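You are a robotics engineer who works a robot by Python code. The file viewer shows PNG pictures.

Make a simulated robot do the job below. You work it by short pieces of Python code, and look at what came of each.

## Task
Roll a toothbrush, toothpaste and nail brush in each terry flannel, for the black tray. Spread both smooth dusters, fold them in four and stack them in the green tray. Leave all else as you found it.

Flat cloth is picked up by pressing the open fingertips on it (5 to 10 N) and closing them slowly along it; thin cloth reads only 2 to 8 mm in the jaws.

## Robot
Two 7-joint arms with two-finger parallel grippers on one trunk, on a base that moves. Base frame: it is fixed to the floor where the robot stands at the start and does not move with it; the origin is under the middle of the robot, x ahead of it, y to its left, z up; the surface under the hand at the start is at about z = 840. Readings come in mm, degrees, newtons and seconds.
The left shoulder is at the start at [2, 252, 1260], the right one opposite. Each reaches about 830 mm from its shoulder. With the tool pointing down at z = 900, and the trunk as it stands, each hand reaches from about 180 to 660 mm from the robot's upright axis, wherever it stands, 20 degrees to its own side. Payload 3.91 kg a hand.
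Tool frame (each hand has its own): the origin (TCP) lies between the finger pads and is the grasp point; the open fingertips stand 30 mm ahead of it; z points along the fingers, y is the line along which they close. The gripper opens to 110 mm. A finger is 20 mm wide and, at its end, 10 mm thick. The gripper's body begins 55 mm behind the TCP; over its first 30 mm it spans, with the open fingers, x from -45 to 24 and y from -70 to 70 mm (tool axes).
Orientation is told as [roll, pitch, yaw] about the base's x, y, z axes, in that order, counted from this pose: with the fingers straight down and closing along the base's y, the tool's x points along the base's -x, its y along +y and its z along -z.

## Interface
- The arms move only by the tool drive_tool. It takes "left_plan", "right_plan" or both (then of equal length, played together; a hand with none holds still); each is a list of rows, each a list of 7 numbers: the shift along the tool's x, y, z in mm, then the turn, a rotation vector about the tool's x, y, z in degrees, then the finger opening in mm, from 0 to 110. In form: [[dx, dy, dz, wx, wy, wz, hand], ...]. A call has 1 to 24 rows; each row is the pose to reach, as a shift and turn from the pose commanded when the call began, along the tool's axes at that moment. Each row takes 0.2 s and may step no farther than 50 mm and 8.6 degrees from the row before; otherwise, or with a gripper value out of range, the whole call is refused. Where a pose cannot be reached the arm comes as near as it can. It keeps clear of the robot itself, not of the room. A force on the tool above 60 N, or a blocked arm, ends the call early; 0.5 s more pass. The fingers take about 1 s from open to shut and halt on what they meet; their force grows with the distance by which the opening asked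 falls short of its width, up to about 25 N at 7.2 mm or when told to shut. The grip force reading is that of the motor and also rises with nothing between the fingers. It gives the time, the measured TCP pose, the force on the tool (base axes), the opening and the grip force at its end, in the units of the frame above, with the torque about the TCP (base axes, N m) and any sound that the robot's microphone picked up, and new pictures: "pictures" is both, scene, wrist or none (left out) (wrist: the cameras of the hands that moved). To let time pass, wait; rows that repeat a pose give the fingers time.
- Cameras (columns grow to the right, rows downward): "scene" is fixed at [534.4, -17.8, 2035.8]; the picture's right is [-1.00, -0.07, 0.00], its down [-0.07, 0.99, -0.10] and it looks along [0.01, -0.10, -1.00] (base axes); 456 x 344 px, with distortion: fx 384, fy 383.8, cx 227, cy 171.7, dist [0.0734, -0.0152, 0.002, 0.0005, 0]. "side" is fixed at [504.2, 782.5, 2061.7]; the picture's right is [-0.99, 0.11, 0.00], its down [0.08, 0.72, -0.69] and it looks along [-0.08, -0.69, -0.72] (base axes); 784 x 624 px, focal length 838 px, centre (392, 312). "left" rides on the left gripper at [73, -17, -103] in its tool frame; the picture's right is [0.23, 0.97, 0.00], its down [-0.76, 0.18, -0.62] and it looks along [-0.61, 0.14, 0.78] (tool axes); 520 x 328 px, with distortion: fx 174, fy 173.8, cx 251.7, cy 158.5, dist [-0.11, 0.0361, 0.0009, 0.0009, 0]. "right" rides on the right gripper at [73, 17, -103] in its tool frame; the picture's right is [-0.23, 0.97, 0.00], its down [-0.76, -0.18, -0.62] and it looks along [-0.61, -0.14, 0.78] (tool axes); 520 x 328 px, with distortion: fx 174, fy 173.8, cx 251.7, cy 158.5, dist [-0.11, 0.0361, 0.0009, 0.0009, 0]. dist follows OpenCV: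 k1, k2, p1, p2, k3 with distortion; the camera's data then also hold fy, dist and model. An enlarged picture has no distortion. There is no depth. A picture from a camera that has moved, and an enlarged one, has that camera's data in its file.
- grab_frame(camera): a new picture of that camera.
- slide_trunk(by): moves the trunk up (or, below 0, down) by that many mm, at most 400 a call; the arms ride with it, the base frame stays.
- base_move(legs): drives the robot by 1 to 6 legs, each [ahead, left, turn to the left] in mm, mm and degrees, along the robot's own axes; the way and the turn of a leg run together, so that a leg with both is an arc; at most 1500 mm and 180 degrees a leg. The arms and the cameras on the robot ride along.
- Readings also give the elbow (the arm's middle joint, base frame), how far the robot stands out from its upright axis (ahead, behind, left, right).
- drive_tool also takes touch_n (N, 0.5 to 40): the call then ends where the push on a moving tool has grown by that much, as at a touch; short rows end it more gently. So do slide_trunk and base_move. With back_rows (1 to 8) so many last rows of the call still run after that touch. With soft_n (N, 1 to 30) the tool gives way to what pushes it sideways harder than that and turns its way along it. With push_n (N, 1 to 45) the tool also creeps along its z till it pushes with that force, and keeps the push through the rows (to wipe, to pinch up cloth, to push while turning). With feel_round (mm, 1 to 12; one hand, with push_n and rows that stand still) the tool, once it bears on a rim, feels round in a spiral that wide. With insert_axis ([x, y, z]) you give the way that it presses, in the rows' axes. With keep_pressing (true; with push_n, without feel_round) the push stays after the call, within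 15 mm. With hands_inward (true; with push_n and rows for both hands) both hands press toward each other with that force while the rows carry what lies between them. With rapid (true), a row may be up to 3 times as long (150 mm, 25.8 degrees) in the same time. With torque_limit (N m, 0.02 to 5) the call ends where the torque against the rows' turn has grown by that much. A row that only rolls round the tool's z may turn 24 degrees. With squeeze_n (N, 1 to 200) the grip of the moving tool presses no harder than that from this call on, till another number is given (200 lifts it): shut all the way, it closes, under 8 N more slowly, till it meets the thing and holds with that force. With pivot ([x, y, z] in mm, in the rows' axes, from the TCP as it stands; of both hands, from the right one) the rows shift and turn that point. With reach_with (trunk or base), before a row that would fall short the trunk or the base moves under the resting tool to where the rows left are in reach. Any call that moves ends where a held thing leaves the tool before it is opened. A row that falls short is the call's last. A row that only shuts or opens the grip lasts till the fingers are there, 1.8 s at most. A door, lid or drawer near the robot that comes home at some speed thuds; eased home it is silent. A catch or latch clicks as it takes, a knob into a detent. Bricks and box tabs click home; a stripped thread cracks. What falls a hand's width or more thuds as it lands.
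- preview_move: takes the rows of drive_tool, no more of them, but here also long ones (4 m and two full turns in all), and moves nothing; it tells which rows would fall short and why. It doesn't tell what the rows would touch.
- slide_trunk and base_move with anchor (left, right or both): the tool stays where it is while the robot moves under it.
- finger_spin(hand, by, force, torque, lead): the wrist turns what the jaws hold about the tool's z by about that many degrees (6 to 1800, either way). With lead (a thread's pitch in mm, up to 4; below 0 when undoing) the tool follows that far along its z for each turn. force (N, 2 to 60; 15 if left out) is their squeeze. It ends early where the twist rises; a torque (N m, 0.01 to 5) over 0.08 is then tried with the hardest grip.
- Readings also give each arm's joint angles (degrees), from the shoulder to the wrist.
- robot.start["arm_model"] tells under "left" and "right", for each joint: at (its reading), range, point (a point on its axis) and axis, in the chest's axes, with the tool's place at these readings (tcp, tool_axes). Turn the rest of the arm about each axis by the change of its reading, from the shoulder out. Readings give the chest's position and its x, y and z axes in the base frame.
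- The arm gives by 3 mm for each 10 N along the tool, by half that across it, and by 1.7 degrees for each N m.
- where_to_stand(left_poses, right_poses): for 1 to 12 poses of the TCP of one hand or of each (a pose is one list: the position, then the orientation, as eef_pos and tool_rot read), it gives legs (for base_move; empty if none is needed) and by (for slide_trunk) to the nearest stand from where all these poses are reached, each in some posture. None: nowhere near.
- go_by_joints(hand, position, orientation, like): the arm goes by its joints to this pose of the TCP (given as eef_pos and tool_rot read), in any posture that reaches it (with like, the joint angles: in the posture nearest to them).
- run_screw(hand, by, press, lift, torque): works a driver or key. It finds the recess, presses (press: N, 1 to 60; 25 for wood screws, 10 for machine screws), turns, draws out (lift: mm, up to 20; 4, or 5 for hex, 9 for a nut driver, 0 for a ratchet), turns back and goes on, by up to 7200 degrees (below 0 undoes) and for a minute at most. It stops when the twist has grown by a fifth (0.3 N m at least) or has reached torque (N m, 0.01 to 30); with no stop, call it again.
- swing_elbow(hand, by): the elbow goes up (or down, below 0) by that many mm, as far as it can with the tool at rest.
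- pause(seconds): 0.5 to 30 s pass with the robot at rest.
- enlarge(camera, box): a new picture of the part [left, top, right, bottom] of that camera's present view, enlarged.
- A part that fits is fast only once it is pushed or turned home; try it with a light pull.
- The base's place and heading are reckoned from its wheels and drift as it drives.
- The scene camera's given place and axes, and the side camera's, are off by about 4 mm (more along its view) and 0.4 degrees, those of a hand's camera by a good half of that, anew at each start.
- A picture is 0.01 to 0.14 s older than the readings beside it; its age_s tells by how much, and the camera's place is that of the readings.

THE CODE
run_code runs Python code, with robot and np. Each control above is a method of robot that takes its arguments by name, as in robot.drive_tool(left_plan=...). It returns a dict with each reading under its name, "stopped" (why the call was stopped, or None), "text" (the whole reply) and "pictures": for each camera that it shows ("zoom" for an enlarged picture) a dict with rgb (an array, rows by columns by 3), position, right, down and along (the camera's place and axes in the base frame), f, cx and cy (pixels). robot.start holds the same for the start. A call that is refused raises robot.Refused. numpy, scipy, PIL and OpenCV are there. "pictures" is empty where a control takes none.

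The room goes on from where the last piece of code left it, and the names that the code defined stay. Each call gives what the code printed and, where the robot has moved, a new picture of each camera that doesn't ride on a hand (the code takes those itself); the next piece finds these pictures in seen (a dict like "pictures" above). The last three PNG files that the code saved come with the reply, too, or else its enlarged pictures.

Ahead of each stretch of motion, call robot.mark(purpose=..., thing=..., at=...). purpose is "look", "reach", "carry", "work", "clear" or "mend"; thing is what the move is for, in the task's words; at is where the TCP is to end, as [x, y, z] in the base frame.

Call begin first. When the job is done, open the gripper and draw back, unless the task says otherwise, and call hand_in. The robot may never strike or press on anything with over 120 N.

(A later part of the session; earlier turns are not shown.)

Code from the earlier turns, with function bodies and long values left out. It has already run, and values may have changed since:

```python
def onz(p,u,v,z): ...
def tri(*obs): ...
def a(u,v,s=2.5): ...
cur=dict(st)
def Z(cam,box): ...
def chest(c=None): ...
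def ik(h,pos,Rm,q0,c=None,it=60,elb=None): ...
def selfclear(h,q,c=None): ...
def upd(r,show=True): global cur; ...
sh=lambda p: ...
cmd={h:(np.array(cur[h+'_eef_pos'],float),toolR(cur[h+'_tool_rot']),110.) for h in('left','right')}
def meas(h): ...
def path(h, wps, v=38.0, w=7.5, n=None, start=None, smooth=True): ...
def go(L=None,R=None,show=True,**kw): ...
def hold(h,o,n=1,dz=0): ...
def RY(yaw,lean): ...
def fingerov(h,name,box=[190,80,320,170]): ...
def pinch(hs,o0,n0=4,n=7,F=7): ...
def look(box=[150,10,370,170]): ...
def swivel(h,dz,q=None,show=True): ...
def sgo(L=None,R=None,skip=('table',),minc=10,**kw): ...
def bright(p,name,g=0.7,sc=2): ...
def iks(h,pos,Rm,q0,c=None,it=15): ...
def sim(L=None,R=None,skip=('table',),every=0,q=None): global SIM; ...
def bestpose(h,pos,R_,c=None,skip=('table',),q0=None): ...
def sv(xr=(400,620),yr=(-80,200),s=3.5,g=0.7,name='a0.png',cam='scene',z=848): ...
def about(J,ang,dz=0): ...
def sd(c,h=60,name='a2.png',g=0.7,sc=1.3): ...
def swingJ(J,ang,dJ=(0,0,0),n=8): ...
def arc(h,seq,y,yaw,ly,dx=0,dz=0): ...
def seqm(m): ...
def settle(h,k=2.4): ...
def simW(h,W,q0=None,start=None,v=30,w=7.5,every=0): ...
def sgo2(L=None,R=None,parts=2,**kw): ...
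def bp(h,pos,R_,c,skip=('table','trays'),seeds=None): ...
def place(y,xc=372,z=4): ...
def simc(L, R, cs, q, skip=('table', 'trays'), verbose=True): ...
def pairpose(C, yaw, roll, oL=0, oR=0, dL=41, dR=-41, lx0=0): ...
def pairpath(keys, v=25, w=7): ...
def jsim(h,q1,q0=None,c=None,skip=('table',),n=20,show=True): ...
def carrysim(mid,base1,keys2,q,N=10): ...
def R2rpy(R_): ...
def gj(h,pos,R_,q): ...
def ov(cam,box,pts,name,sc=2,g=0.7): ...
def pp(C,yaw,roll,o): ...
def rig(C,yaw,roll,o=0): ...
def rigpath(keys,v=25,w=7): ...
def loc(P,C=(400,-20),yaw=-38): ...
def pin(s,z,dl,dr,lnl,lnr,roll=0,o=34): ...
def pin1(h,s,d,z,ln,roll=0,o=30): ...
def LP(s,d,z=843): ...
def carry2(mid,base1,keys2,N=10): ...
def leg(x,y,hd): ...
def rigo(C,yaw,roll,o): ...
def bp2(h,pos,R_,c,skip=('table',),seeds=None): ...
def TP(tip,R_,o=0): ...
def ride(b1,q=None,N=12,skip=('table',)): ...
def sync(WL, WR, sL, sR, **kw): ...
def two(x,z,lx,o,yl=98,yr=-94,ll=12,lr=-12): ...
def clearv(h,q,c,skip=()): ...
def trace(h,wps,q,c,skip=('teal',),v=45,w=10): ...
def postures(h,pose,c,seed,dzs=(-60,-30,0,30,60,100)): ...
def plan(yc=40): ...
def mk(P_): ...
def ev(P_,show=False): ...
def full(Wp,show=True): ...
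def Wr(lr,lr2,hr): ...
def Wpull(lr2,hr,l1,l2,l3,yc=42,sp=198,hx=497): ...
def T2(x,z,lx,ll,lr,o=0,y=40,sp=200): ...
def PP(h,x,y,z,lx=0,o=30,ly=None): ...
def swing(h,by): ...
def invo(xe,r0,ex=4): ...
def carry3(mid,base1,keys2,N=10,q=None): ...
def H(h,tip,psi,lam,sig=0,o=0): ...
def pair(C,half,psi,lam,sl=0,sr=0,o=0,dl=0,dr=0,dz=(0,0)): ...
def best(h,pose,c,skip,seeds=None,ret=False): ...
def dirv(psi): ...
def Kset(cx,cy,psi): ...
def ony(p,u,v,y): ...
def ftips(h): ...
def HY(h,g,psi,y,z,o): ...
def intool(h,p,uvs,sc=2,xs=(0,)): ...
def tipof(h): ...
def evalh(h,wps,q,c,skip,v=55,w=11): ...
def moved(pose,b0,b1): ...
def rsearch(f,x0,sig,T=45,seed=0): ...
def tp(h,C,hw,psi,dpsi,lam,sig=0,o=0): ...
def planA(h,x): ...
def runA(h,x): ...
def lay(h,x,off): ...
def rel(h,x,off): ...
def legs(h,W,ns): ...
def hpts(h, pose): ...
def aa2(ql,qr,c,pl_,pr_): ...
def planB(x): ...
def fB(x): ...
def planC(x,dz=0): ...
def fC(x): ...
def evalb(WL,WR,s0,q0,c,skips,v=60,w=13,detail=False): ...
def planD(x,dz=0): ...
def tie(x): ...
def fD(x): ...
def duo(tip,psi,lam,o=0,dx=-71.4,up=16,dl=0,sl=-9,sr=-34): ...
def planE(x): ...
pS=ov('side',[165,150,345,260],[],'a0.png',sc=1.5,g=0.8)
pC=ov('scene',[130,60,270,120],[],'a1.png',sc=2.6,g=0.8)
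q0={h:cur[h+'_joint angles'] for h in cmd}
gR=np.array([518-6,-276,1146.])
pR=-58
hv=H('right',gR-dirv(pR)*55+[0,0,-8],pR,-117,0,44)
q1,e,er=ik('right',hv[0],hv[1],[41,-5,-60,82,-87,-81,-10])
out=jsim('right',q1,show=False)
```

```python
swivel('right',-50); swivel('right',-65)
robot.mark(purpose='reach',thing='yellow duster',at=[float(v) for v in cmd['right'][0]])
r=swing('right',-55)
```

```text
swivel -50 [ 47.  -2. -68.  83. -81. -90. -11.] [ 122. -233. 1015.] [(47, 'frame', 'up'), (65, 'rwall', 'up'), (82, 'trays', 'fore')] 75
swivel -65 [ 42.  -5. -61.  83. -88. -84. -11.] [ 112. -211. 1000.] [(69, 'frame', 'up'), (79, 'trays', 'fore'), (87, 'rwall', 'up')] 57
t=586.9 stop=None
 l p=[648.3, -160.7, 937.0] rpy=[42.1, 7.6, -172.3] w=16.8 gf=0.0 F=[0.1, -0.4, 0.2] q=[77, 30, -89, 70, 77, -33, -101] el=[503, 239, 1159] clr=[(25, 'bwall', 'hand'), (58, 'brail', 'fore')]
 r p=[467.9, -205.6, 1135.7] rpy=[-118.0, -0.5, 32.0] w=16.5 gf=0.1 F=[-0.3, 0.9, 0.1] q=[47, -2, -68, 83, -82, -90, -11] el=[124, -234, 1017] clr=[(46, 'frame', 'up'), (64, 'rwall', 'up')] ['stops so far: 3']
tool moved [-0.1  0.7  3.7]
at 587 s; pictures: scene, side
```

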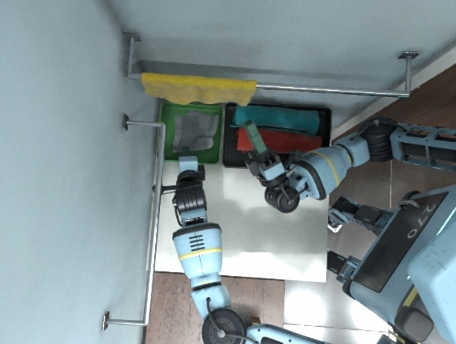

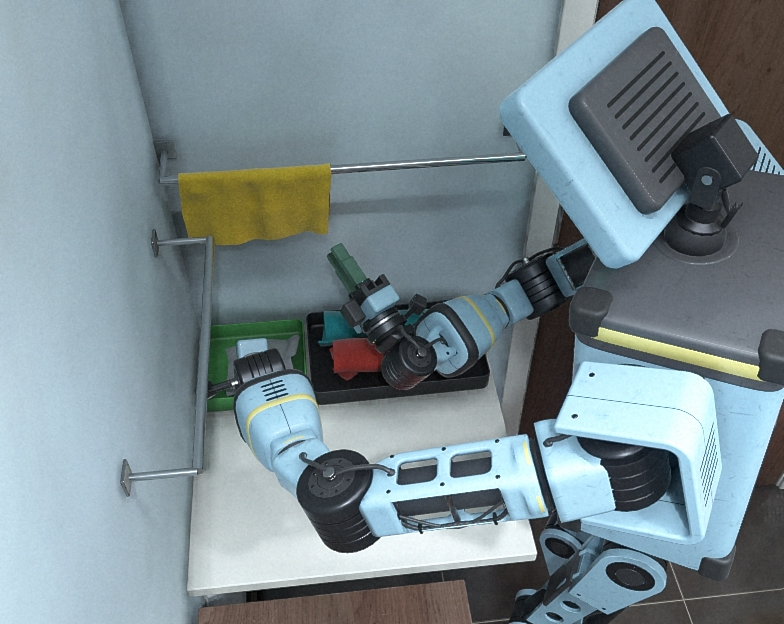

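```python
WL=[H('left',[605,-215,895],-90,-31,-2,0),H('left',[594,-222,856],-90,-28,0,0)]
L=path('left',WL[:1],v=22,w=6)+path('left',WL[1:],v=14,w=6,start=WL[0])
robot.mark(purpose='mend',thing='grey duster',at=[float(v) for v in WL[-1][0]])
r=sgo(L,None,skip=('table','trays'))
if not r['stopped']:
    s=cmd['left']; L=[s]*3+[(s[0]+[0,dy,0],s[1],0) for dy in np.linspace(0,22,6)[1:]]
    r=go(L,None,push_n=3); settle('left')
sv((540,760),(-360,-150),4,z=850,name='a2.png',g=0.6)
bright(Z('left',[130,20,390,190]),'a1.png',0.55,2)
```

```text
sim left {'c': (33, 'bwall', 'hand', 0), 's': 163, 'e': 0} [  76.   13.  -90.   50.   89.  -47. -115.] [ 473.  149. 1144.]
sim arm-arm 33
preview: every row is in reach
t=588.5 stop=None
 l p=[593.6, -207.6, 879.9] rpy=[27.9, 0.0, -179.7] w=0.0 gf=7.5 F=[0.2, -0.2, 1.5] q=[76, 13, -91, 50, 89, -47, -114] el=[473, 149, 1144] clr=[(25, 'trays', 'hand'), (57, 'bwall', 'hand')]
 r p=[468.0, -205.6, 1135.5] rpy=[-118.0, -0.5, 32.0] w=16.5 gf=0.0 F=[-0.3, 0.9, -0.1] q=[47, -2, -68, 83, -81, -90, -11] el=[124, -234, 1017] clr=[(46, 'frame', 'up'), (64, 'rwall', 'up')] ["left joints allow a turn about the tool's z of: [50.0, -280.0]", 'stops so far: 3']
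t=590.5 stop=None
 l p=[593.6, -188.8, 874.6] rpy=[27.9, 0.1, -179.7] w=0.0 gf=7.7 F=[0.2, -0.9, 1.4] q=[75, 17, -91, 55, 88, -46, -112] el=[480, 170, 1142] clr=[(26, 'trays', 'hand'), (58, 'bwall', 'hand')]
 r p=[467.9, -205.7, 1135.5] rpy=[-118.1, -0.5, 32.0] w=16.5 gf=0.0 F=[0.0, 0.9, 0.1] q=[47, -2, -68, 83, -81, -90, -11] el=[124, -234, 1017] clr=[(46, 'frame', 'up'), (64, 'rwall', 'up')] ["left joints allow a turn about the tool's z of: [60.0, -280.0]", 'stops so far: 3']
at 591 s; pictures: scene, side, a2.png, a1.png
```

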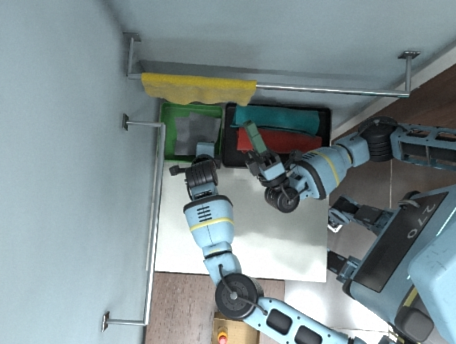

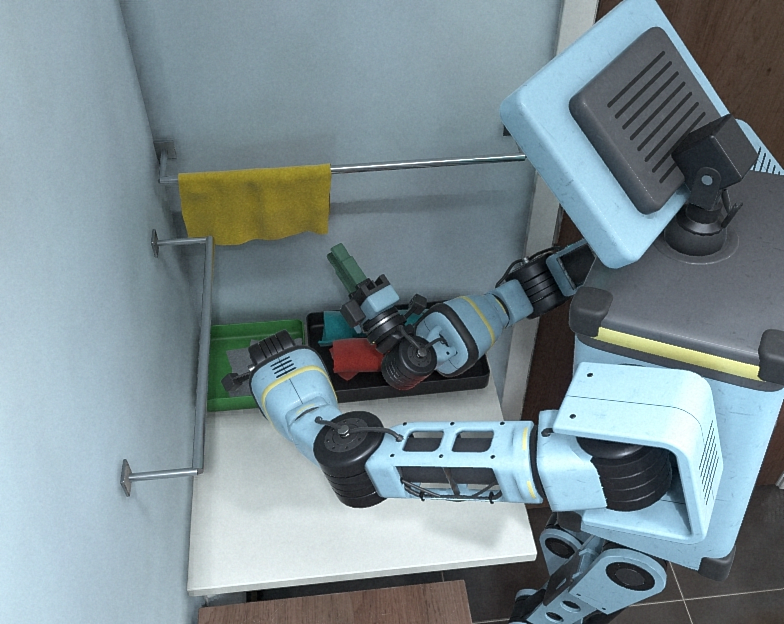

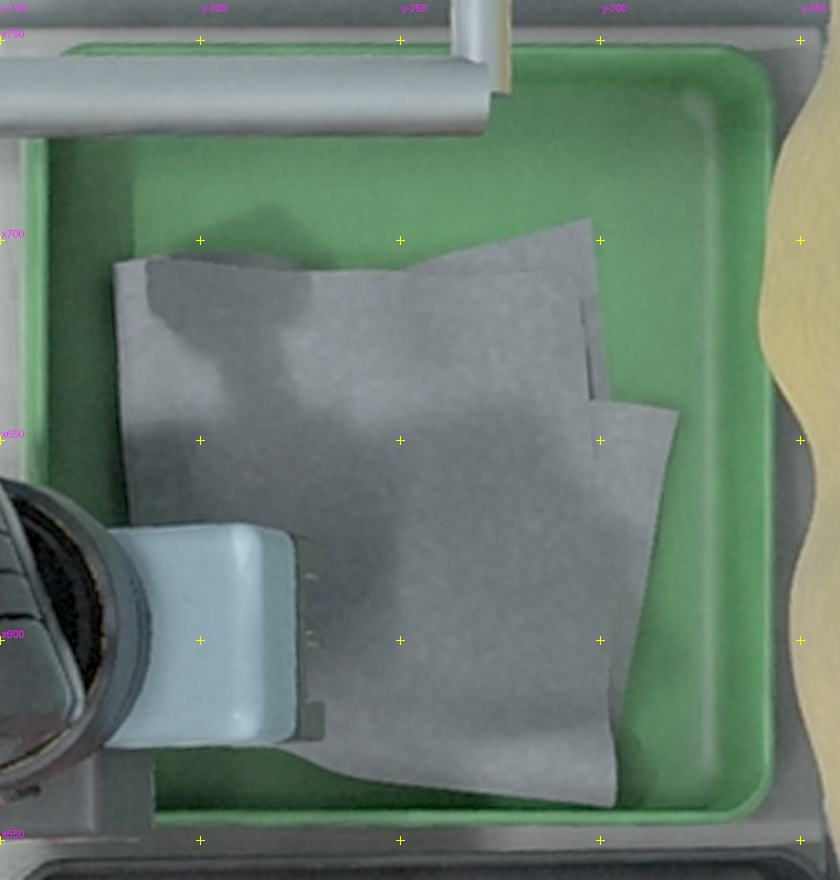

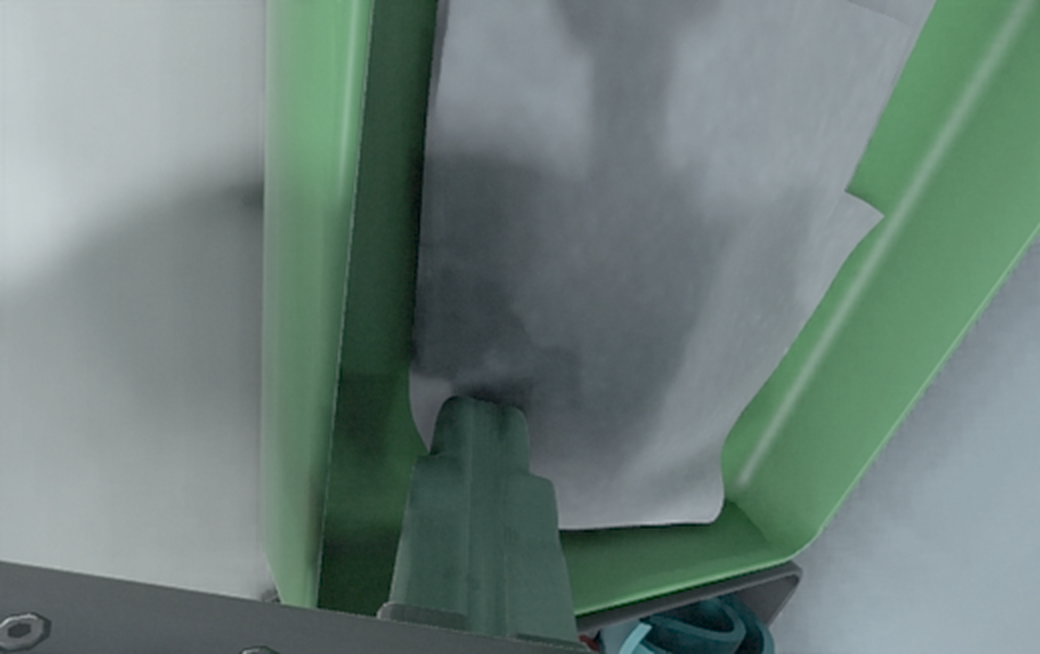

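```python
tl=tipof('left')
WL=[H('left',tl+[0,2,25],-90,-30,-2,0),H('left',[632,-275,935],-90,-48,-14,0)]
L=path('left',WL[:1],v=14,w=6)+path('left',WL[1:],v=28,w=6,start=WL[0])
robot.mark(purpose='mend',thing='grey duster',at=[632,-255,900])
r=sgo(L,None,skip=('table','trays'))
c_before=chest()
r=robot.slide_trunk(by=-55,anchor='right'); upd(r)
for h in cmd: cmd[h]=meas(h)+(cmd[h][2],)
print(cur['chest position'],cur['chest axes'],c_before[0],cur['trunk travel left (down, up)'])
sv((540,760),(-360,-150),4,z=848,name='a2.png',g=0.6)
pl=Z('left',[150,20,370,170]); bright(pl,'a1.png',0.55,2)
```

```text
sim left {'c': (56, 'bwall', 'hand', 5), 's': 174, 'e': 0} [ 78.  17. -90.  60.  68. -27. -90.] [ 485.  167. 1157.]
sim arm-arm 35
preview: every row is in reach
t=592.2 stop=None
 l p=[624.8, -253.5, 954.8] rpy=[48.7, 9.1, -169.8] w=0.0 gf=7.7 F=[0.4, -0.2, 0.3] q=[78, 17, -90, 60, 69, -27, -91] el=[485, 166, 1157] clr=[(55, 'bwall', 'hand'), (70, 'trays', 'hand')]
 r p=[468.0, -205.8, 1135.2] rpy=[-118.0, -0.5, 32.0] w=16.5 gf=0.1 F=[-0.3, 0.8, -0.1] q=[47, -2, -68, 83, -81, -90, -11] el=[124, -234, 1017] clr=[(46, 'frame', 'up'), (64, 'rwall', 'up')] ["left joints allow a turn about the tool's z of: [90.0, -310.0]", 'stops so far: 3']
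t=593.8 stop=None
 l p=[624.4, -253.4, 895.8] rpy=[48.4, 9.0, -169.8] w=0.0 gf=7.5 F=[-0.1, -0.3, 0.4] q=[77, 21, -70, 74, 49, -40, -88] el=[506, 182, 1044] clr=[(12, 'trays', 'hand'), (55, 'bwall', 'hand')]
 r p=[468.4, -206.2, 1132.6] rpy=[-117.5, -0.3, 32.0] w=16.5 gf=0.0 F=[-0.5, 0.8, -0.2] q=[57, -3, -65, 96, -84, -88, -24] el=[151, -248, 950] clr=[(32, 'frame', 'up'), (38, 'trays', 'up')] ['stops so far: 3']
[69.1, 52.7, 1210.8] [[0.7947, -0.5131, -0.3242], [0.5424, 0.8401, 0.0], [0.2723, -0.1759, 0.946]] [  33.8   75.6 1263.8] [-460.0, 54.0]
at 594 s; pictures: scene, side, a2.png, a1.png
```

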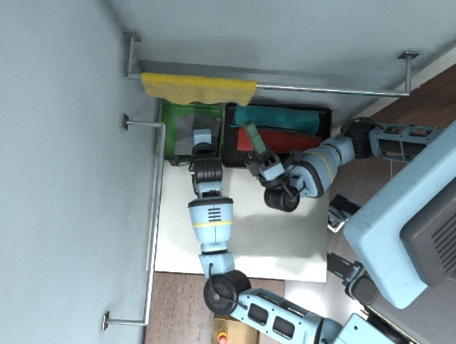

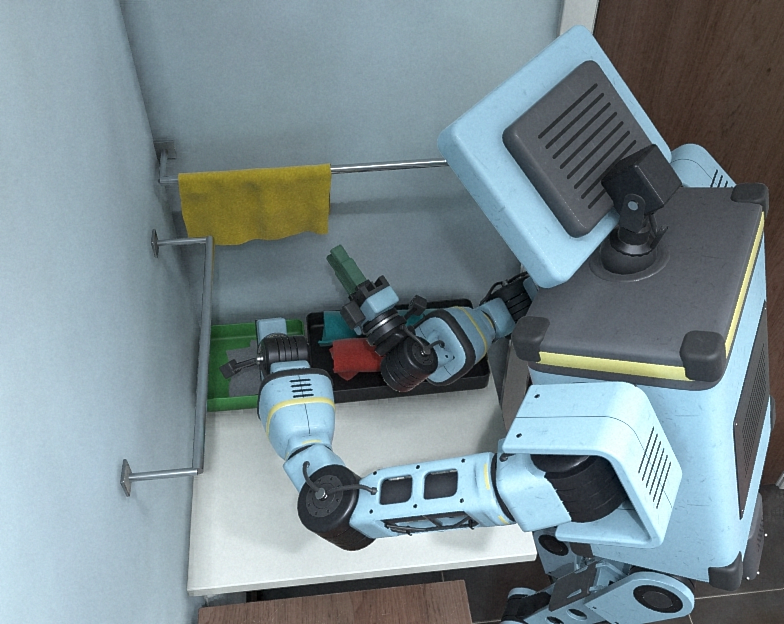

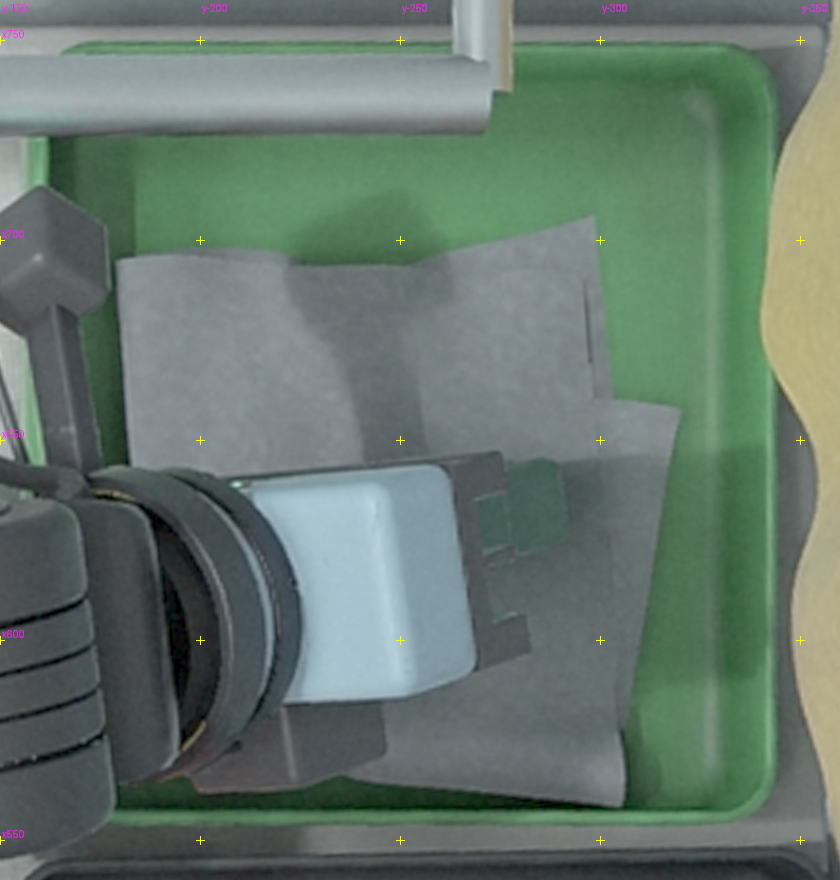

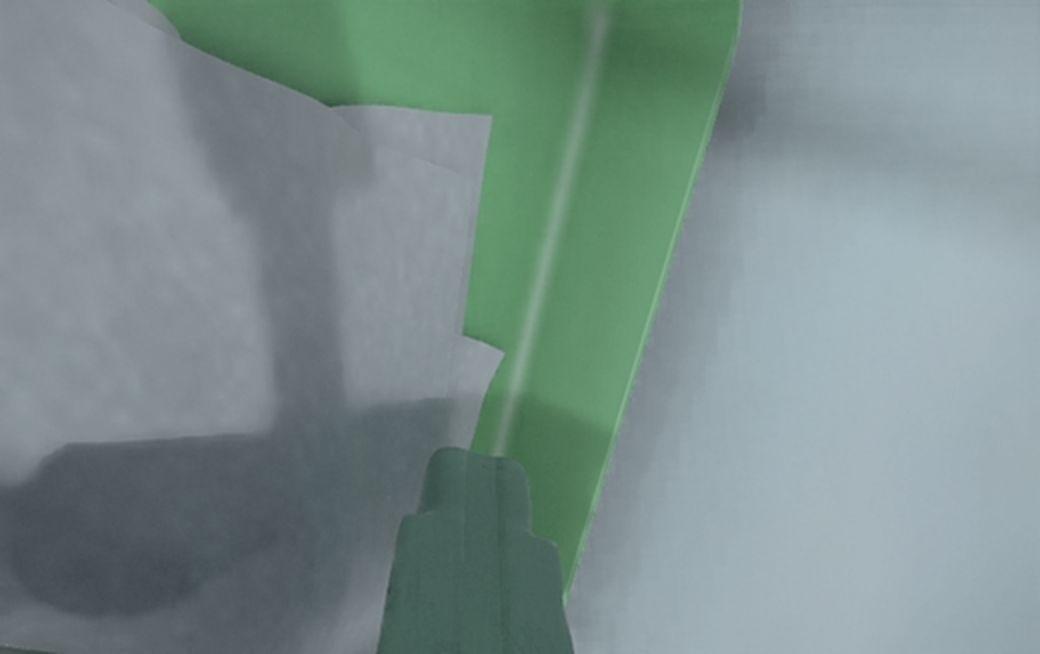

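```python
ic=onz(pl,*a(504,353,2),844); print(ic,onz(pl,*a(491,116,2),844),onz(pl,*a(462,335,2),844))
tip0=np.array([ic[0]-11+3,ic[1]+10-6.5,856])
WL=[H('left',tip0+[-3,8,14],-70,-46,-3,0),H('left',tip0,-66,-45,0,0)]
q0={h:cur[h+'_joint angles'] for h in cmd}
E=H('left',tip0+[33,6,-4],-66,-45,0,0)
evalb(WL+[E],[cmd['right']]*3,cmd,q0,None,('table','trays','yellow'),v=20,w=7,detail=True)
L=path('left',WL[:1],v=20,w=6)+path('left',WL[1:],v=9,w=6,start=WL[0])
robot.mark(purpose='mend',thing='grey duster',at=[float(v) for v in WL[-1][0]])
r=sgo(L,None,skip=('table','trays','yellow'))
pl=Z('left',[170,50,350,170]); bright(pl,'a1.png',0.55,2)
sv((540,760),(-360,-150),4,z=848,name='a2.png',g=0.6)
```

```text
[ 656.72211632 -318.81452679  844.        ] [ 704.85294295 -295.27292671  844.        ] [ 659.58114446 -300.02956929  844.        ]
0 (54, 'err') (37, 'frame up') 51 [78, 12, -67, 62, 45, -44, -76] [57, -3, -65, 96, -84, -89, -24] [151, -248, 951]
1 (54, 'err') (37, 'frame up') 44 [79, 9, -67, 56, 46, -42, -77] [57, -3, -65, 96, -84, -89, -24] [151, -248, 951]
2 (36, 'bwall hand') (37, 'frame up') 51 [80, 7, -66, 47, 54, -39, -87] [57, -3, -65, 96, -84, -89, -24] [151, -248, 951]
sim left {'c': (52, 'rwall', 'hand', 4), 's': 157, 'e': 0.3} [ 79.   9. -67.  56.  46. -42. -77.] [ 481.  115. 1046.]
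sim arm-arm 21
preview: every row is in reach
t=596.1 stop=None
 l p=[640.5, -296.1, 881.0] rpy=[45.1, 0.0, -155.9] w=0.0 gf=7.5 F=[0.3, -0.4, 0.0] q=[79, 9, -67, 56, 46, -43, -77] el=[482, 116, 1047] clr=[(3, 'trays', 'hand'), (52, 'rwall', 'hand')]
 r p=[468.2, -206.1, 1131.8] rpy=[-117.5, -0.3, 32.0] w=16.5 gf=0.0 F=[-0.4, 0.9, 0.0] q=[57, -3, -65, 96, -84, -88, -24] el=[151, -248, 950] clr=[(32, 'frame', 'up'), (38, 'trays', 'up')] ["left joints allow a turn about the tool's z of: [120.0, -220.0]", 'stops so far: 3']
at 596 s; pictures: scene, side, a1.png, a2.png
```

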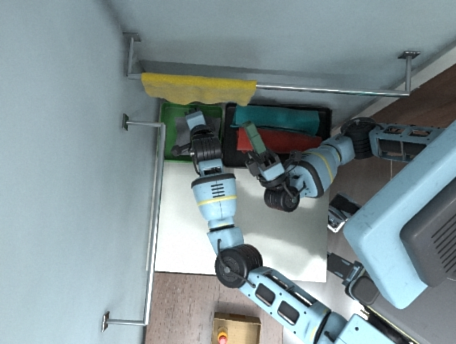

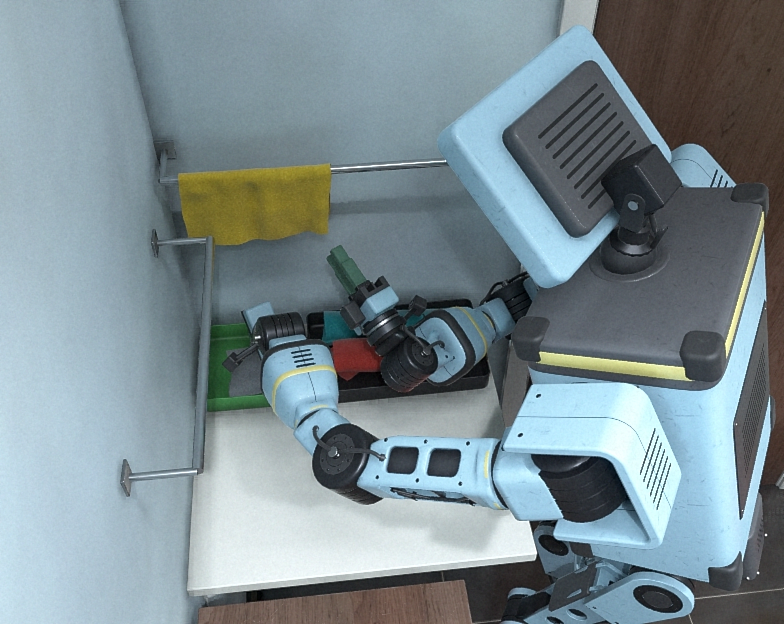

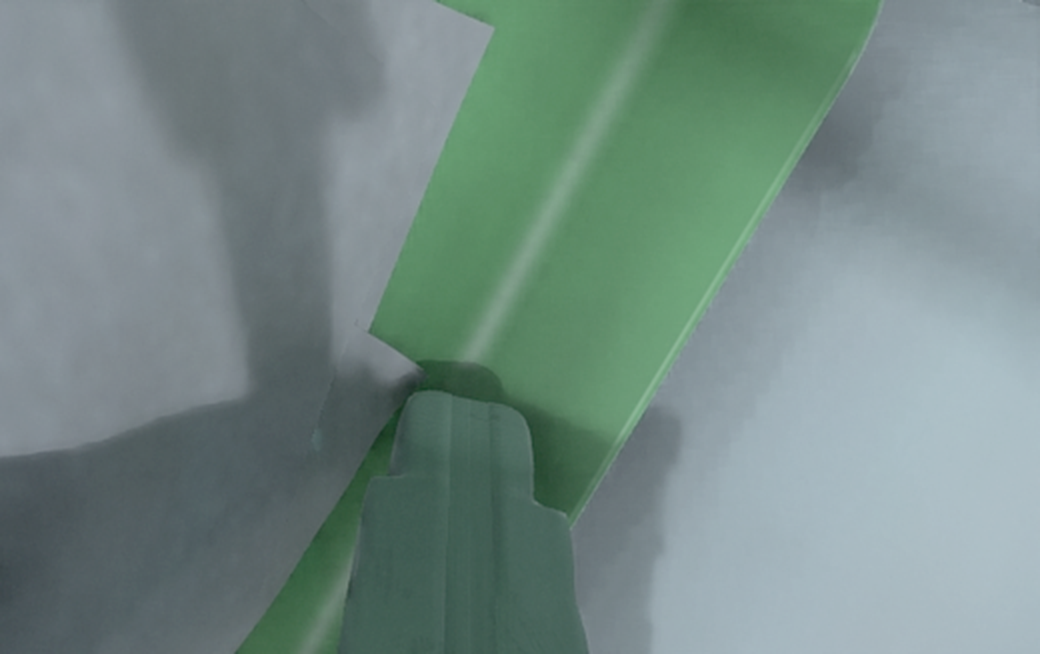

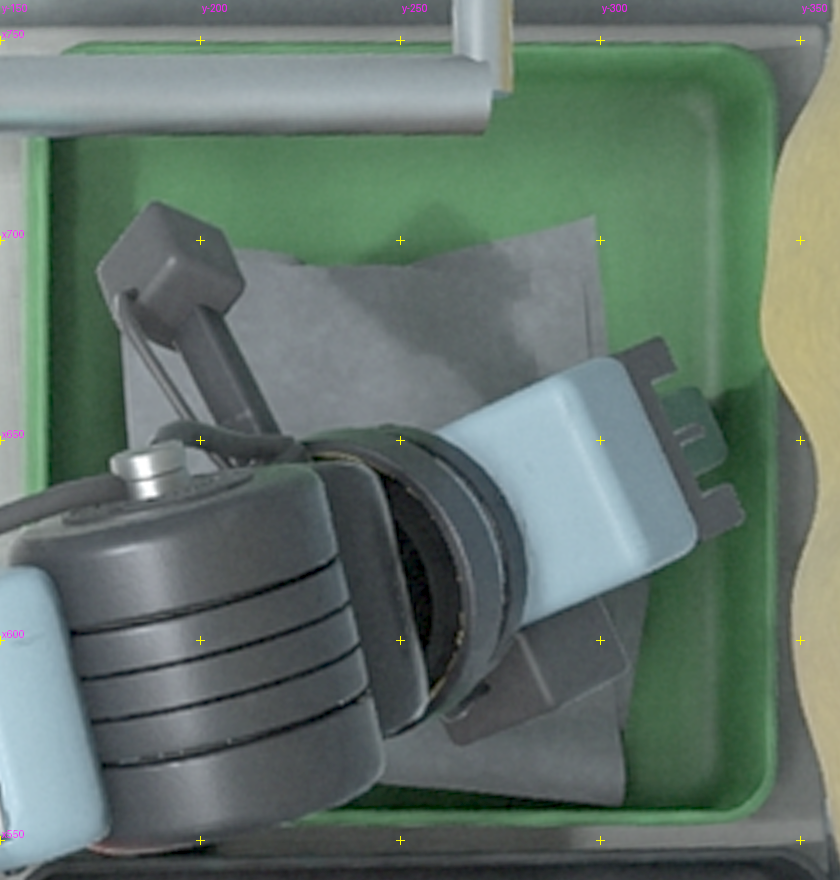

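```python
s=cmd['left']; s=(s[0]+[0,4.5,-8],s[1],0)
r=go(path('left',[s],n=2),None)
s=cmd['left']; L=[s]*3+[(s[0]+np.array([33,6,0])*t,s[1],0) for t in np.linspace(0,1,7)[1:]]
robot.mark(purpose='mend',thing='grey duster',at=[float(v) for v in L[-1][0]])
r=go(L,None,push_n=3); settle('left')
pl=Z('left',[170,50,350,170]); bright(pl,'a1.png',0.55,2)
sv((540,760),(-360,-150),4,z=848,name='a2.png',g=0.6)
```

```text
t=596.7 stop=None
 l p=[640.2, -291.3, 872.6] rpy=[45.1, 0.0, -155.9] w=0.0 gf=7.4 F=[0.3, -0.5, 0.5] q=[78, 10, -67, 57, 46, -42, -77] el=[482, 120, 1043] clr=[(-6, 'trays', 'hand'), (55, 'bwall', 'hand')]
 r p=[468.3, -206.0, 1131.7] rpy=[-117.5, -0.2, 32.0] w=16.5 gf=0.1 F=[-0.6, 0.8, 0.1] q=[57, -3, -65, 96, -84, -88, -24] el=[151, -248, 950] clr=[(32, 'frame', 'up'), (38, 'trays', 'up')] ["left joints allow a turn about the tool's z of: [140.0, -220.0]", 'stops so far: 3']
t=598.9 stop=None
 l p=[674.4, -286.9, 871.1] rpy=[45.2, 0.0, -155.9] w=0.0 gf=7.6 F=[-0.5, -0.4, 2.4] q=[80, 8, -65, 47, 54, -39, -87] el=[481, 108, 1053] clr=[(-7, 'trays', 'hand'), (20, 'bwall', 'hand')]
 r p=[467.9, -206.0, 1131.9] rpy=[-117.5, -0.3, 32.0] w=16.5 gf=0.1 F=[-0.5, 0.5, -0.1] q=[57, -3, -65, 96, -84, -89, -24] el=[151, -248, 950] clr=[(32, 'frame', 'up'), (38, 'trays', 'up')] ["left joints allow a turn about the tool's z of: [90.0, -280.0]", 'stops so far: 3']
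at 599 s; pictures: scene, side, a1.png, a2.png
```

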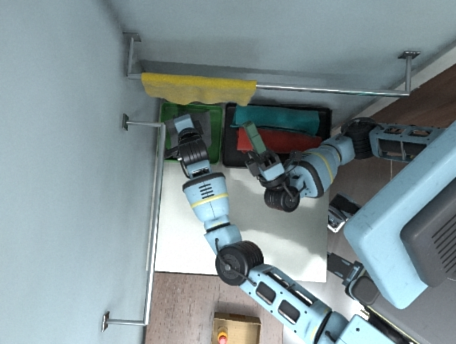

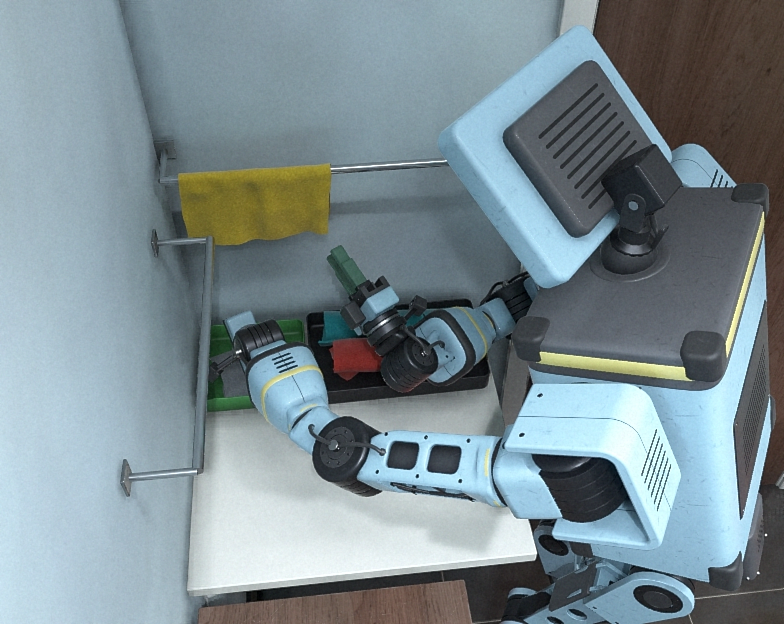

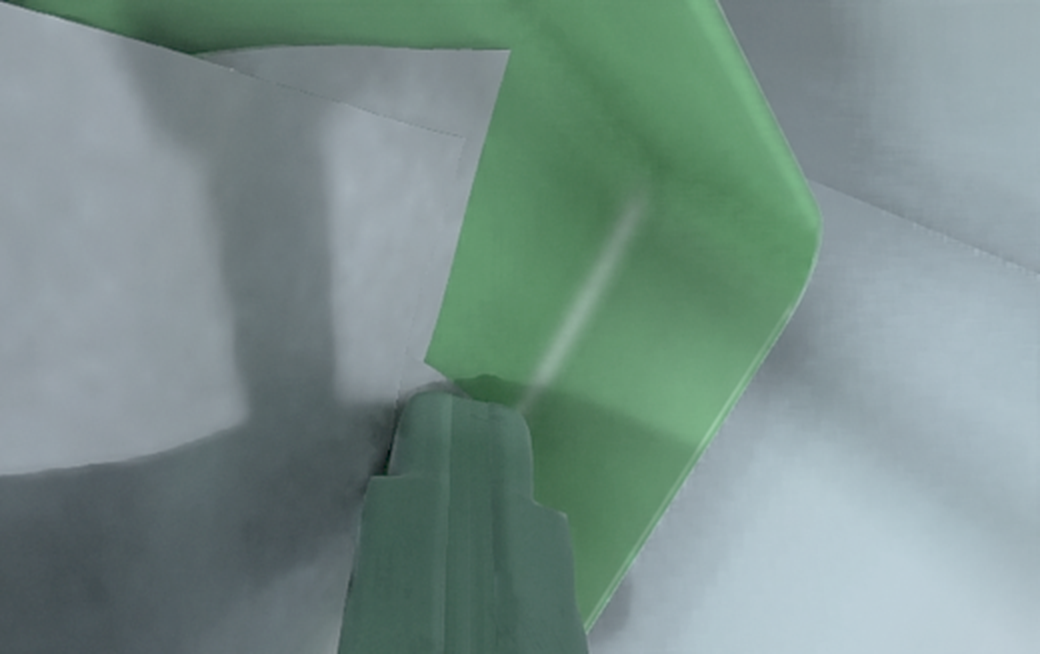

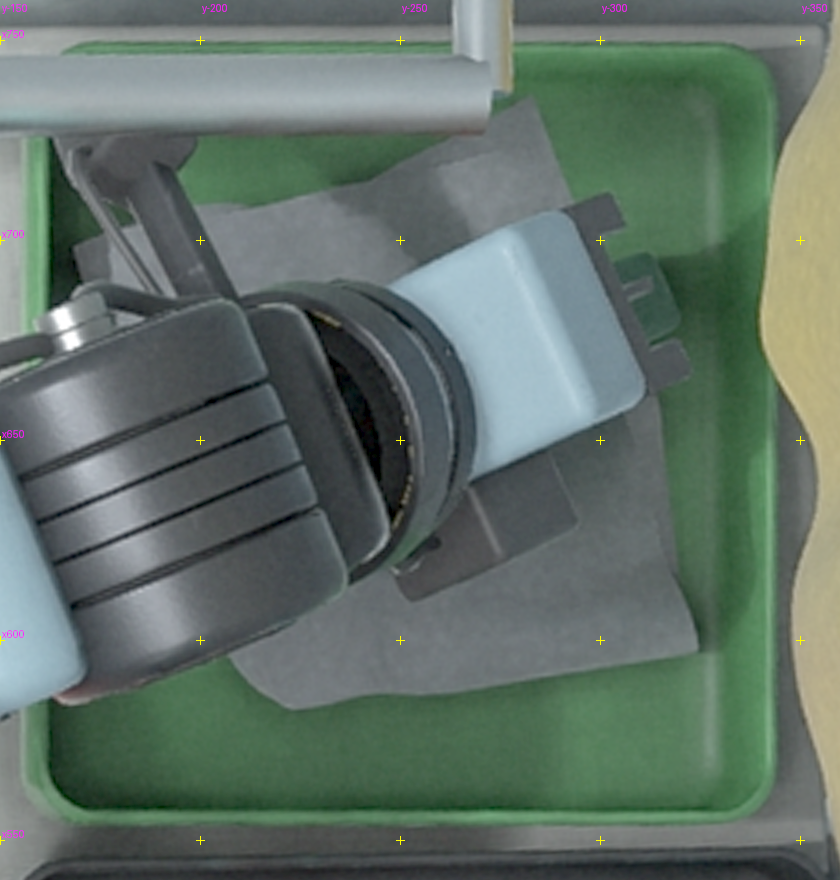

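```python
for nm,uv in(('TR',(463,137)),('hem',(195,55)),('hem2',(5,3)),('edge',(400,385)),('TL',(510,50))): print(nm,onz(pl,*a(*uv,2),845).round(1))
q0={h:cur[h+'_joint angles'] for h in cmd}; tl=tipof('left'); print(tl)
for ps_,sg_,lm in((-125,-32,0),(-120,-28,-4),(-112,-28,-4),(-130,-30,0)):
    T=np.array([700,-254,851.])
    WL=[H('left',tl+[0,6,25],-70,-42,-2,10),H('left',T+[-10,5,35],(ps_-70)/2-10,-18,sg_*.7,30),H('left',T+[-3,2,12],ps_,lm,sg_,30),H('left',T,ps_,lm,sg_,30),H('left',T+[-30,30,110],ps_+10,-15,sg_*.8),H('left',[600,-100,1130],-105,-55,-10)]
    print(ps_,sg_); evalb(WL,[cmd['right']]*6,cmd,q0,None,('table','trays'),v=30,w=8,detail=True)
```

```text
TR [ 722.9 -278.9  845. ]
hem [ 712.7 -239.3  845. ]
hem2 [ 707.7 -221.9  845. ]
edge [ 689.  -290.8  845. ]
TL [ 734.8 -279.6  845. ]
[ 683.09218037 -306.33161258  848.9609737 ]
-125 -32
0 (30, 'bwall hand') (37, 'frame up') 66 [83, 9, -66, 50, 56, -45, -90] [57, -3, -65, 96, -84, -89, -24] [151, -248, 951]
1 (16, 'bwall hand') (37, 'frame up') 69 [90, 13, -75, 54, 59, -61, -119] [57, -3, -65, 96, -84, -89, -24] [151, -248, 951]
2 (22, 'bwall hand') (37, 'frame up') 47 [91, 9, -84, 52, 50, -58, -130] [57, -3, -65, 96, -84, -89, -24] [151, -248, 951]
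3 (41, 'bwall hand') (37, 'frame up') 45 [90, 8, -85, 49, 50, -56, -132] [57, -3, -65, 96, -84, -89, -24] [151, -248, 951]
4 (17, 'brail wrist') (37, 'frame up') 59 [95, 21, -75, 73, 60, -69, -117] [57, -3, -65, 96, -84, -89, -24] [151, -248, 951]
5 (-12, 'brail wrist') (37, 'frame up') 105 [85, 53, -49, 107, 94, -59, -110] [57, -3, -65, 96, -84, -89, -24] [151, -248, 951]
-120 -28
0 (30, 'bwall hand') (37, 'frame up') 66 [83, 9, -66, 50, 56, -45, -90] [57, -3, -65, 96, -84, -89, -24] [151, -248, 951]
1 (12, 'bwall hand') (37, 'frame up') 69 [90, 11, -74, 51, 61, -62, -119] [57, -3, -65, 96, -84, -89, -24] [151, -248, 951]
2 (17, 'bwall hand') (37, 'frame up') 50 [91, 7, -82, 47, 55, -60, -130] [57, -3, -65, 96, -84, -89, -24] [151, -248, 951]
3 (27, 'bwall hand') (37, 'frame up') 47 [90, 6, -82, 44, 55, -58, -132] [57, -3, -65, 96, -84, -89, -24] [151, -248, 951]
4 (11, 'brail wrist') (37, 'frame up') 60 [95, 19, -74, 70, 61, -72, -115] [57, -3, -65, 96, -84, -89, -24] [151, -248, 951]
5 (-13, 'brail wrist') (37, 'frame up') 105 [84, 53, -48, 107, 93, -60, -110] [57, -3, -65, 96, -84, -89, -24] [151, -248, 951]
-112 -28
0 (30, 'bwall hand') (37, 'frame up') 66 [83, 9, -66, 50, 56, -45, -90] [57, -3, -65, 96, -84, -89, -24] [151, -248, 951]
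1 (16, 'bwall hand') (37, 'frame up') 68 [90, 11, -75, 51, 59, -63, -114] [57, -3, -65, 96, -84, -89, -24] [151, -248, 951]
2 (21, 'bwall hand') (37, 'frame up') 37 [91, 5, -82, 45, 52, -62, -121] [57, -3, -65, 96, -84, -89, -24] [151, -248, 951]
3 (31, 'bwall hand') (37, 'frame up') 34 [91, 3, -82, 41, 52, -60, -123] [57, -3, -65, 96, -84, -89, -24] [151, -248, 951]
4 (18, 'brail wrist') (37, 'frame up') 48 [95, 18, -75, 70, 57, -75, -105] [57, -3, -65, 96, -84, -89, -24] [151, -248, 951]
5 (-7, 'brail hand') (37, 'frame up') 95 [84, 53, -48, 107, 93, -60, -110] [57, -3, -65, 96, -84, -89, -24] [151, -248, 951]
-130 -30
0 (30, 'bwall hand') (37, 'frame up') 66 [83, 9, -66, 50, 56, -45, -90] [57, -3, -65, 96, -84, -89, -24] [151, -248, 951]
1 (10, 'bwall hand') (37, 'frame up') 70 [90, 12, -74, 52, 62, -61, -124] [57, -3, -65, 96, -84, -89, -24] [151, -248, 951]
2 (16, 'bwall hand') (37, 'frame up') 55 [91, 9, -83, 50, 54, -58, -139] [57, -3, -65, 96, -84, -89, -24] [151, -248, 951]
3 (35, 'bwall hand') (37, 'frame up') 53 [90, 8, -83, 47, 55, -56, -141] [57, -3, -65, 96, -84, -89, -24] [151, -248, 951]
4 (6, 'brail wrist') (37, 'frame up') 66 [95, 21, -74, 70, 64, -69, -126] [57, -3, -65, 96, -84, -89, -24] [151, -248, 951]
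5 (-19, 'brail wrist') (37, 'frame up') 112 [85, 53, -49, 107, 94, -60, -110] [57, -3, -65, 96, -84, -89, -24] [151, -248, 951]
at 599 s; pictures: none, as the robot has not moved
```

```python
T=np.array([700,-262,853.]); ps_,sg_=-120,-34
WL=[H('left',tl+[-4,8,22],-72,-40,-6,10),H('left',[684,-268,888],-100,-18,-26,32),H('left',T+[-3,2,14],ps_,0,sg_,32),H('left',T,ps_,0,sg_,32)]
o,q=evalb(WL,[cmd['right']]*4,cmd,q0,None,('table','trays'),v=20,w=6,detail=True)
L=path('left',WL[:3],v=22,w=7.5)+path('left',WL[3:],n=2,start=WL[2]); print(len(L))
robot.mark(purpose='mend',thing='grey duster',at=[float(v) for v in WL[-1][0]])
r=sgo(L,None,skip=('table','trays'))
pl=Z('left',[150,30,370,170]); bright(pl,'a1.png',0.55,2)
sv((540,760),(-360,-150),4,z=848,name='a2.png',g=0.6)
```

```text
0 (37, 'bwall hand') (37, 'frame up') 57 [83, 9, -68, 52, 52, -47, -86] [57, -3, -65, 96, -84, -89, -24] [151, -248, 951]
1 (27, 'yellow wrist') (37, 'frame up') 45 [90, 9, -77, 54, 50, -61, -104] [57, -3, -65, 96, -84, -89, -24] [151, -248, 951]
2 (29, 'yellow wrist') (37, 'frame up') 33 [91, 7, -86, 50, 47, -59, -123] [57, -3, -65, 96, -84, -89, -24] [151, -248, 951]
3 (47, 'bwall hand') (37, 'frame up') 31 [90, 5, -86, 47, 47, -57, -124] [57, -3, -65, 96, -84, -89, -24] [151, -248, 951]
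12
sim left {'c': (21, 'bwall', 'hand', 2), 's': 145, 'e': 0.1} [  90.    5.  -86.   47.   47.  -57. -124.] [ 488.   82. 1101.]
sim arm-arm 11
preview: every row is in reach
t=601.7 stop=None
 l p=[684.9, -253.9, 878.6] rpy=[-0.1, 33.7, 149.8] w=32.0 gf=0.0 F=[-0.1, -0.4, 0.3] q=[90, 5, -84, 47, 46, -58, -125] el=[488, 82, 1099] clr=[(27, 'trays', 'hand'), (33, 'bwall', 'hand')]
 r p=[468.2, -206.1, 1131.8] rpy=[-117.4, -0.3, 32.0] w=16.5 gf=0.0 F=[-0.5, 0.8, -0.2] q=[57, -3, -65, 96, -84, -89, -24] el=[151, -248, 950] clr=[(32, 'frame', 'up'), (38, 'trays', 'up')] ["left joints allow a turn about the tool's z of: [50.0, -320.0]", 'stops so far: 3']
at 602 s; pictures: scene, side, a1.png, a2.png
```

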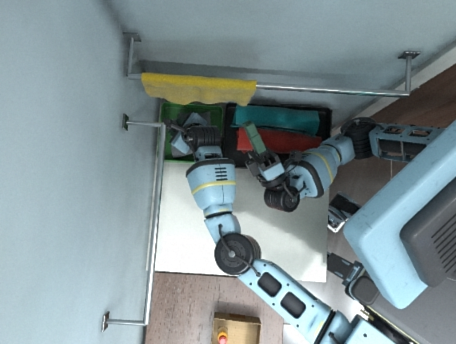

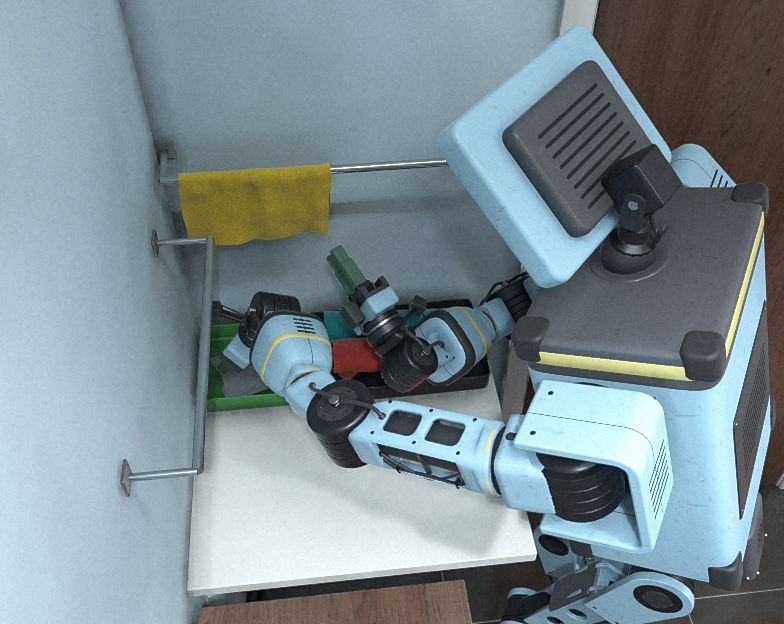

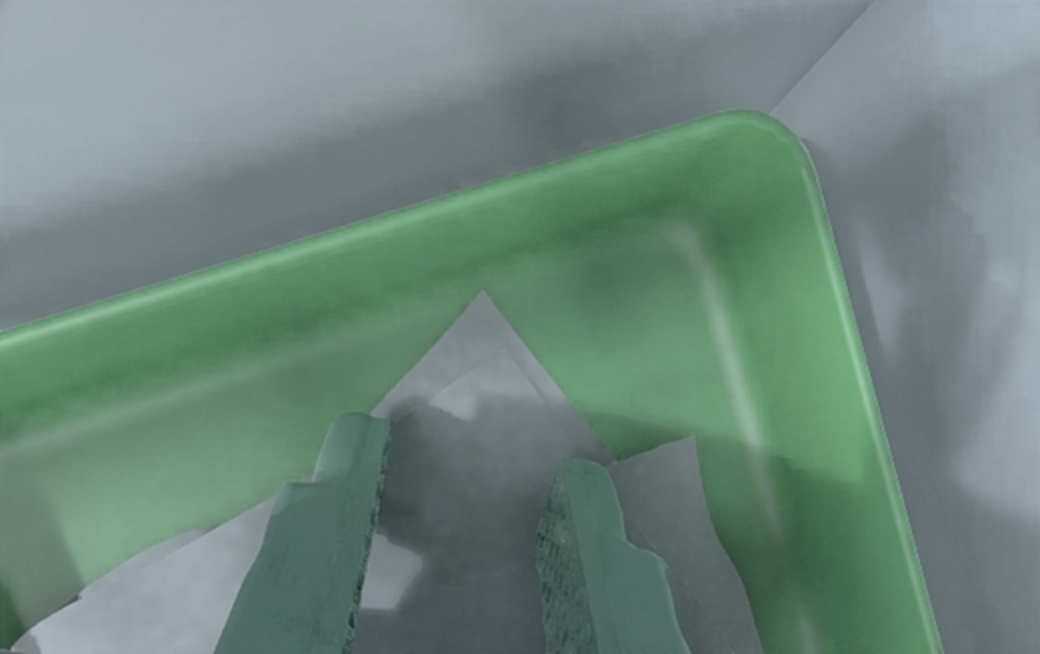

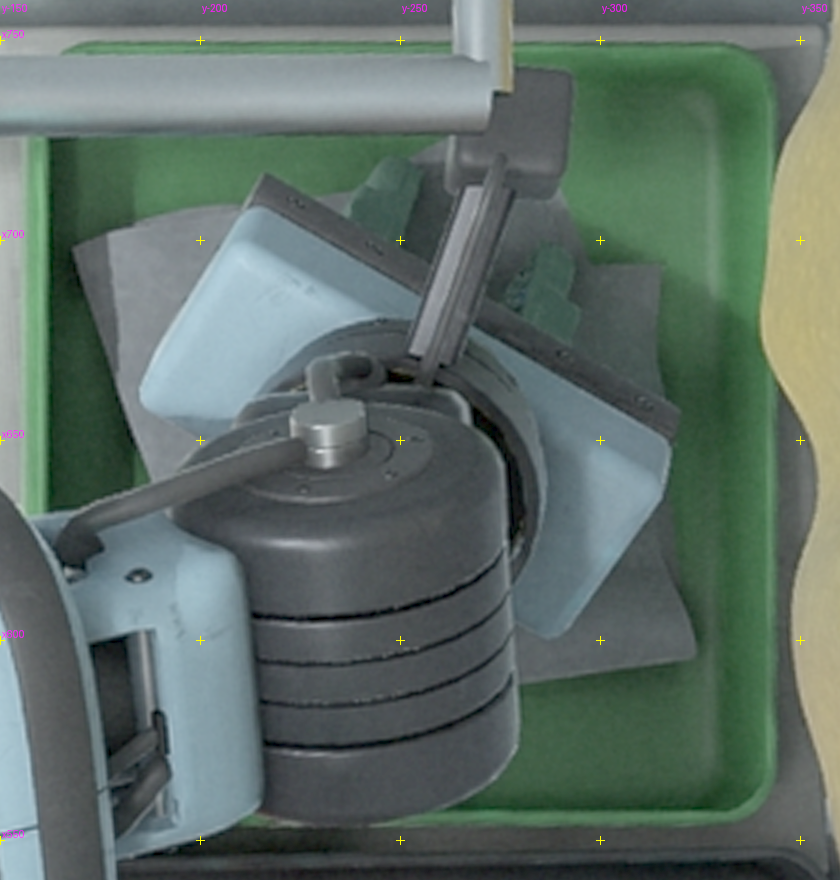

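```python
robot.mark(purpose='mend',thing='grey duster',at=[687,-255,874])
r=pinch(['left'],32,n0=3,n=7,F=5); settle('left')
tl=tipof('left')
WL=[H('left',tl+[-6,6,45],ps_,-4,-33),H('left',tl+[-30,30,105],-112,-18,-30)]
L=path('left',WL,v=18,w=6)
r=sgo(L,None,skip=('table','trays'))
pl=Z('left',[110,0,410,190]); bright(pl,'a1.png',0.55,2)
sd([660,-240,890],110,'a2.png')
```

```text
t=605.9 stop=None
 l p=[688.6, -256.7, 875.2] rpy=[0.0, 34.3, 149.9] w=3.0 gf=15.4 F=[0.1, 0.4, 7.2] q=[90, 4, -84, 44, 46, -56, -126] el=[484, 76, 1098] clr=[(24, 'trays', 'hand'), (29, 'bwall', 'hand')]
 r p=[467.7, -205.6, 1131.9] rpy=[-117.5, -0.3, 32.0] w=16.5 gf=0.0 F=[-0.6, 1.1, -0.2] q=[57, -3, -65, 96, -84, -89, -24] el=[151, -248, 950] clr=[(33, 'frame', 'up'), (39, 'trays', 'up')] ["left joints allow a turn about the tool's z of: [50.0, -320.0]", 'stops so far: 3']
sim left {'c': (24, 'yellow', 'wrist', 2), 's': 147, 'e': 0} [  92.   21.  -75.   74.   52.  -66. -110.] [ 531.  162. 1120.]
sim arm-arm 15
preview: every row is in reach
t=607.8 stop=None
 l p=[663.5, -221.8, 978.3] rpy=[20.1, 28.1, 167.8] w=2.5 gf=14.7 F=[0.4, -0.5, 0.0] q=[92, 20, -74, 74, 52, -67, -111] el=[531, 161, 1118] clr=[(31, 'brail', 'wrist'), (32, 'bwall', 'hand')]
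 r p=[468.2, -206.1, 1131.8] rpy=[-117.5, -0.2, 32.0] w=16.5 gf=0.1 F=[-0.5, 0.8, -0.2] q=[57, -3, -65, 96, -84, -88, -24] el=[151, -248, 950] clr=[(32, 'frame', 'up'), (38, 'trays', 'up')] ["left joints allow a turn about the tool's z of: [70.0, -310.0]", 'stops so far: 3']
at 608 s; pictures: scene, side, a1.png, a2.png
```

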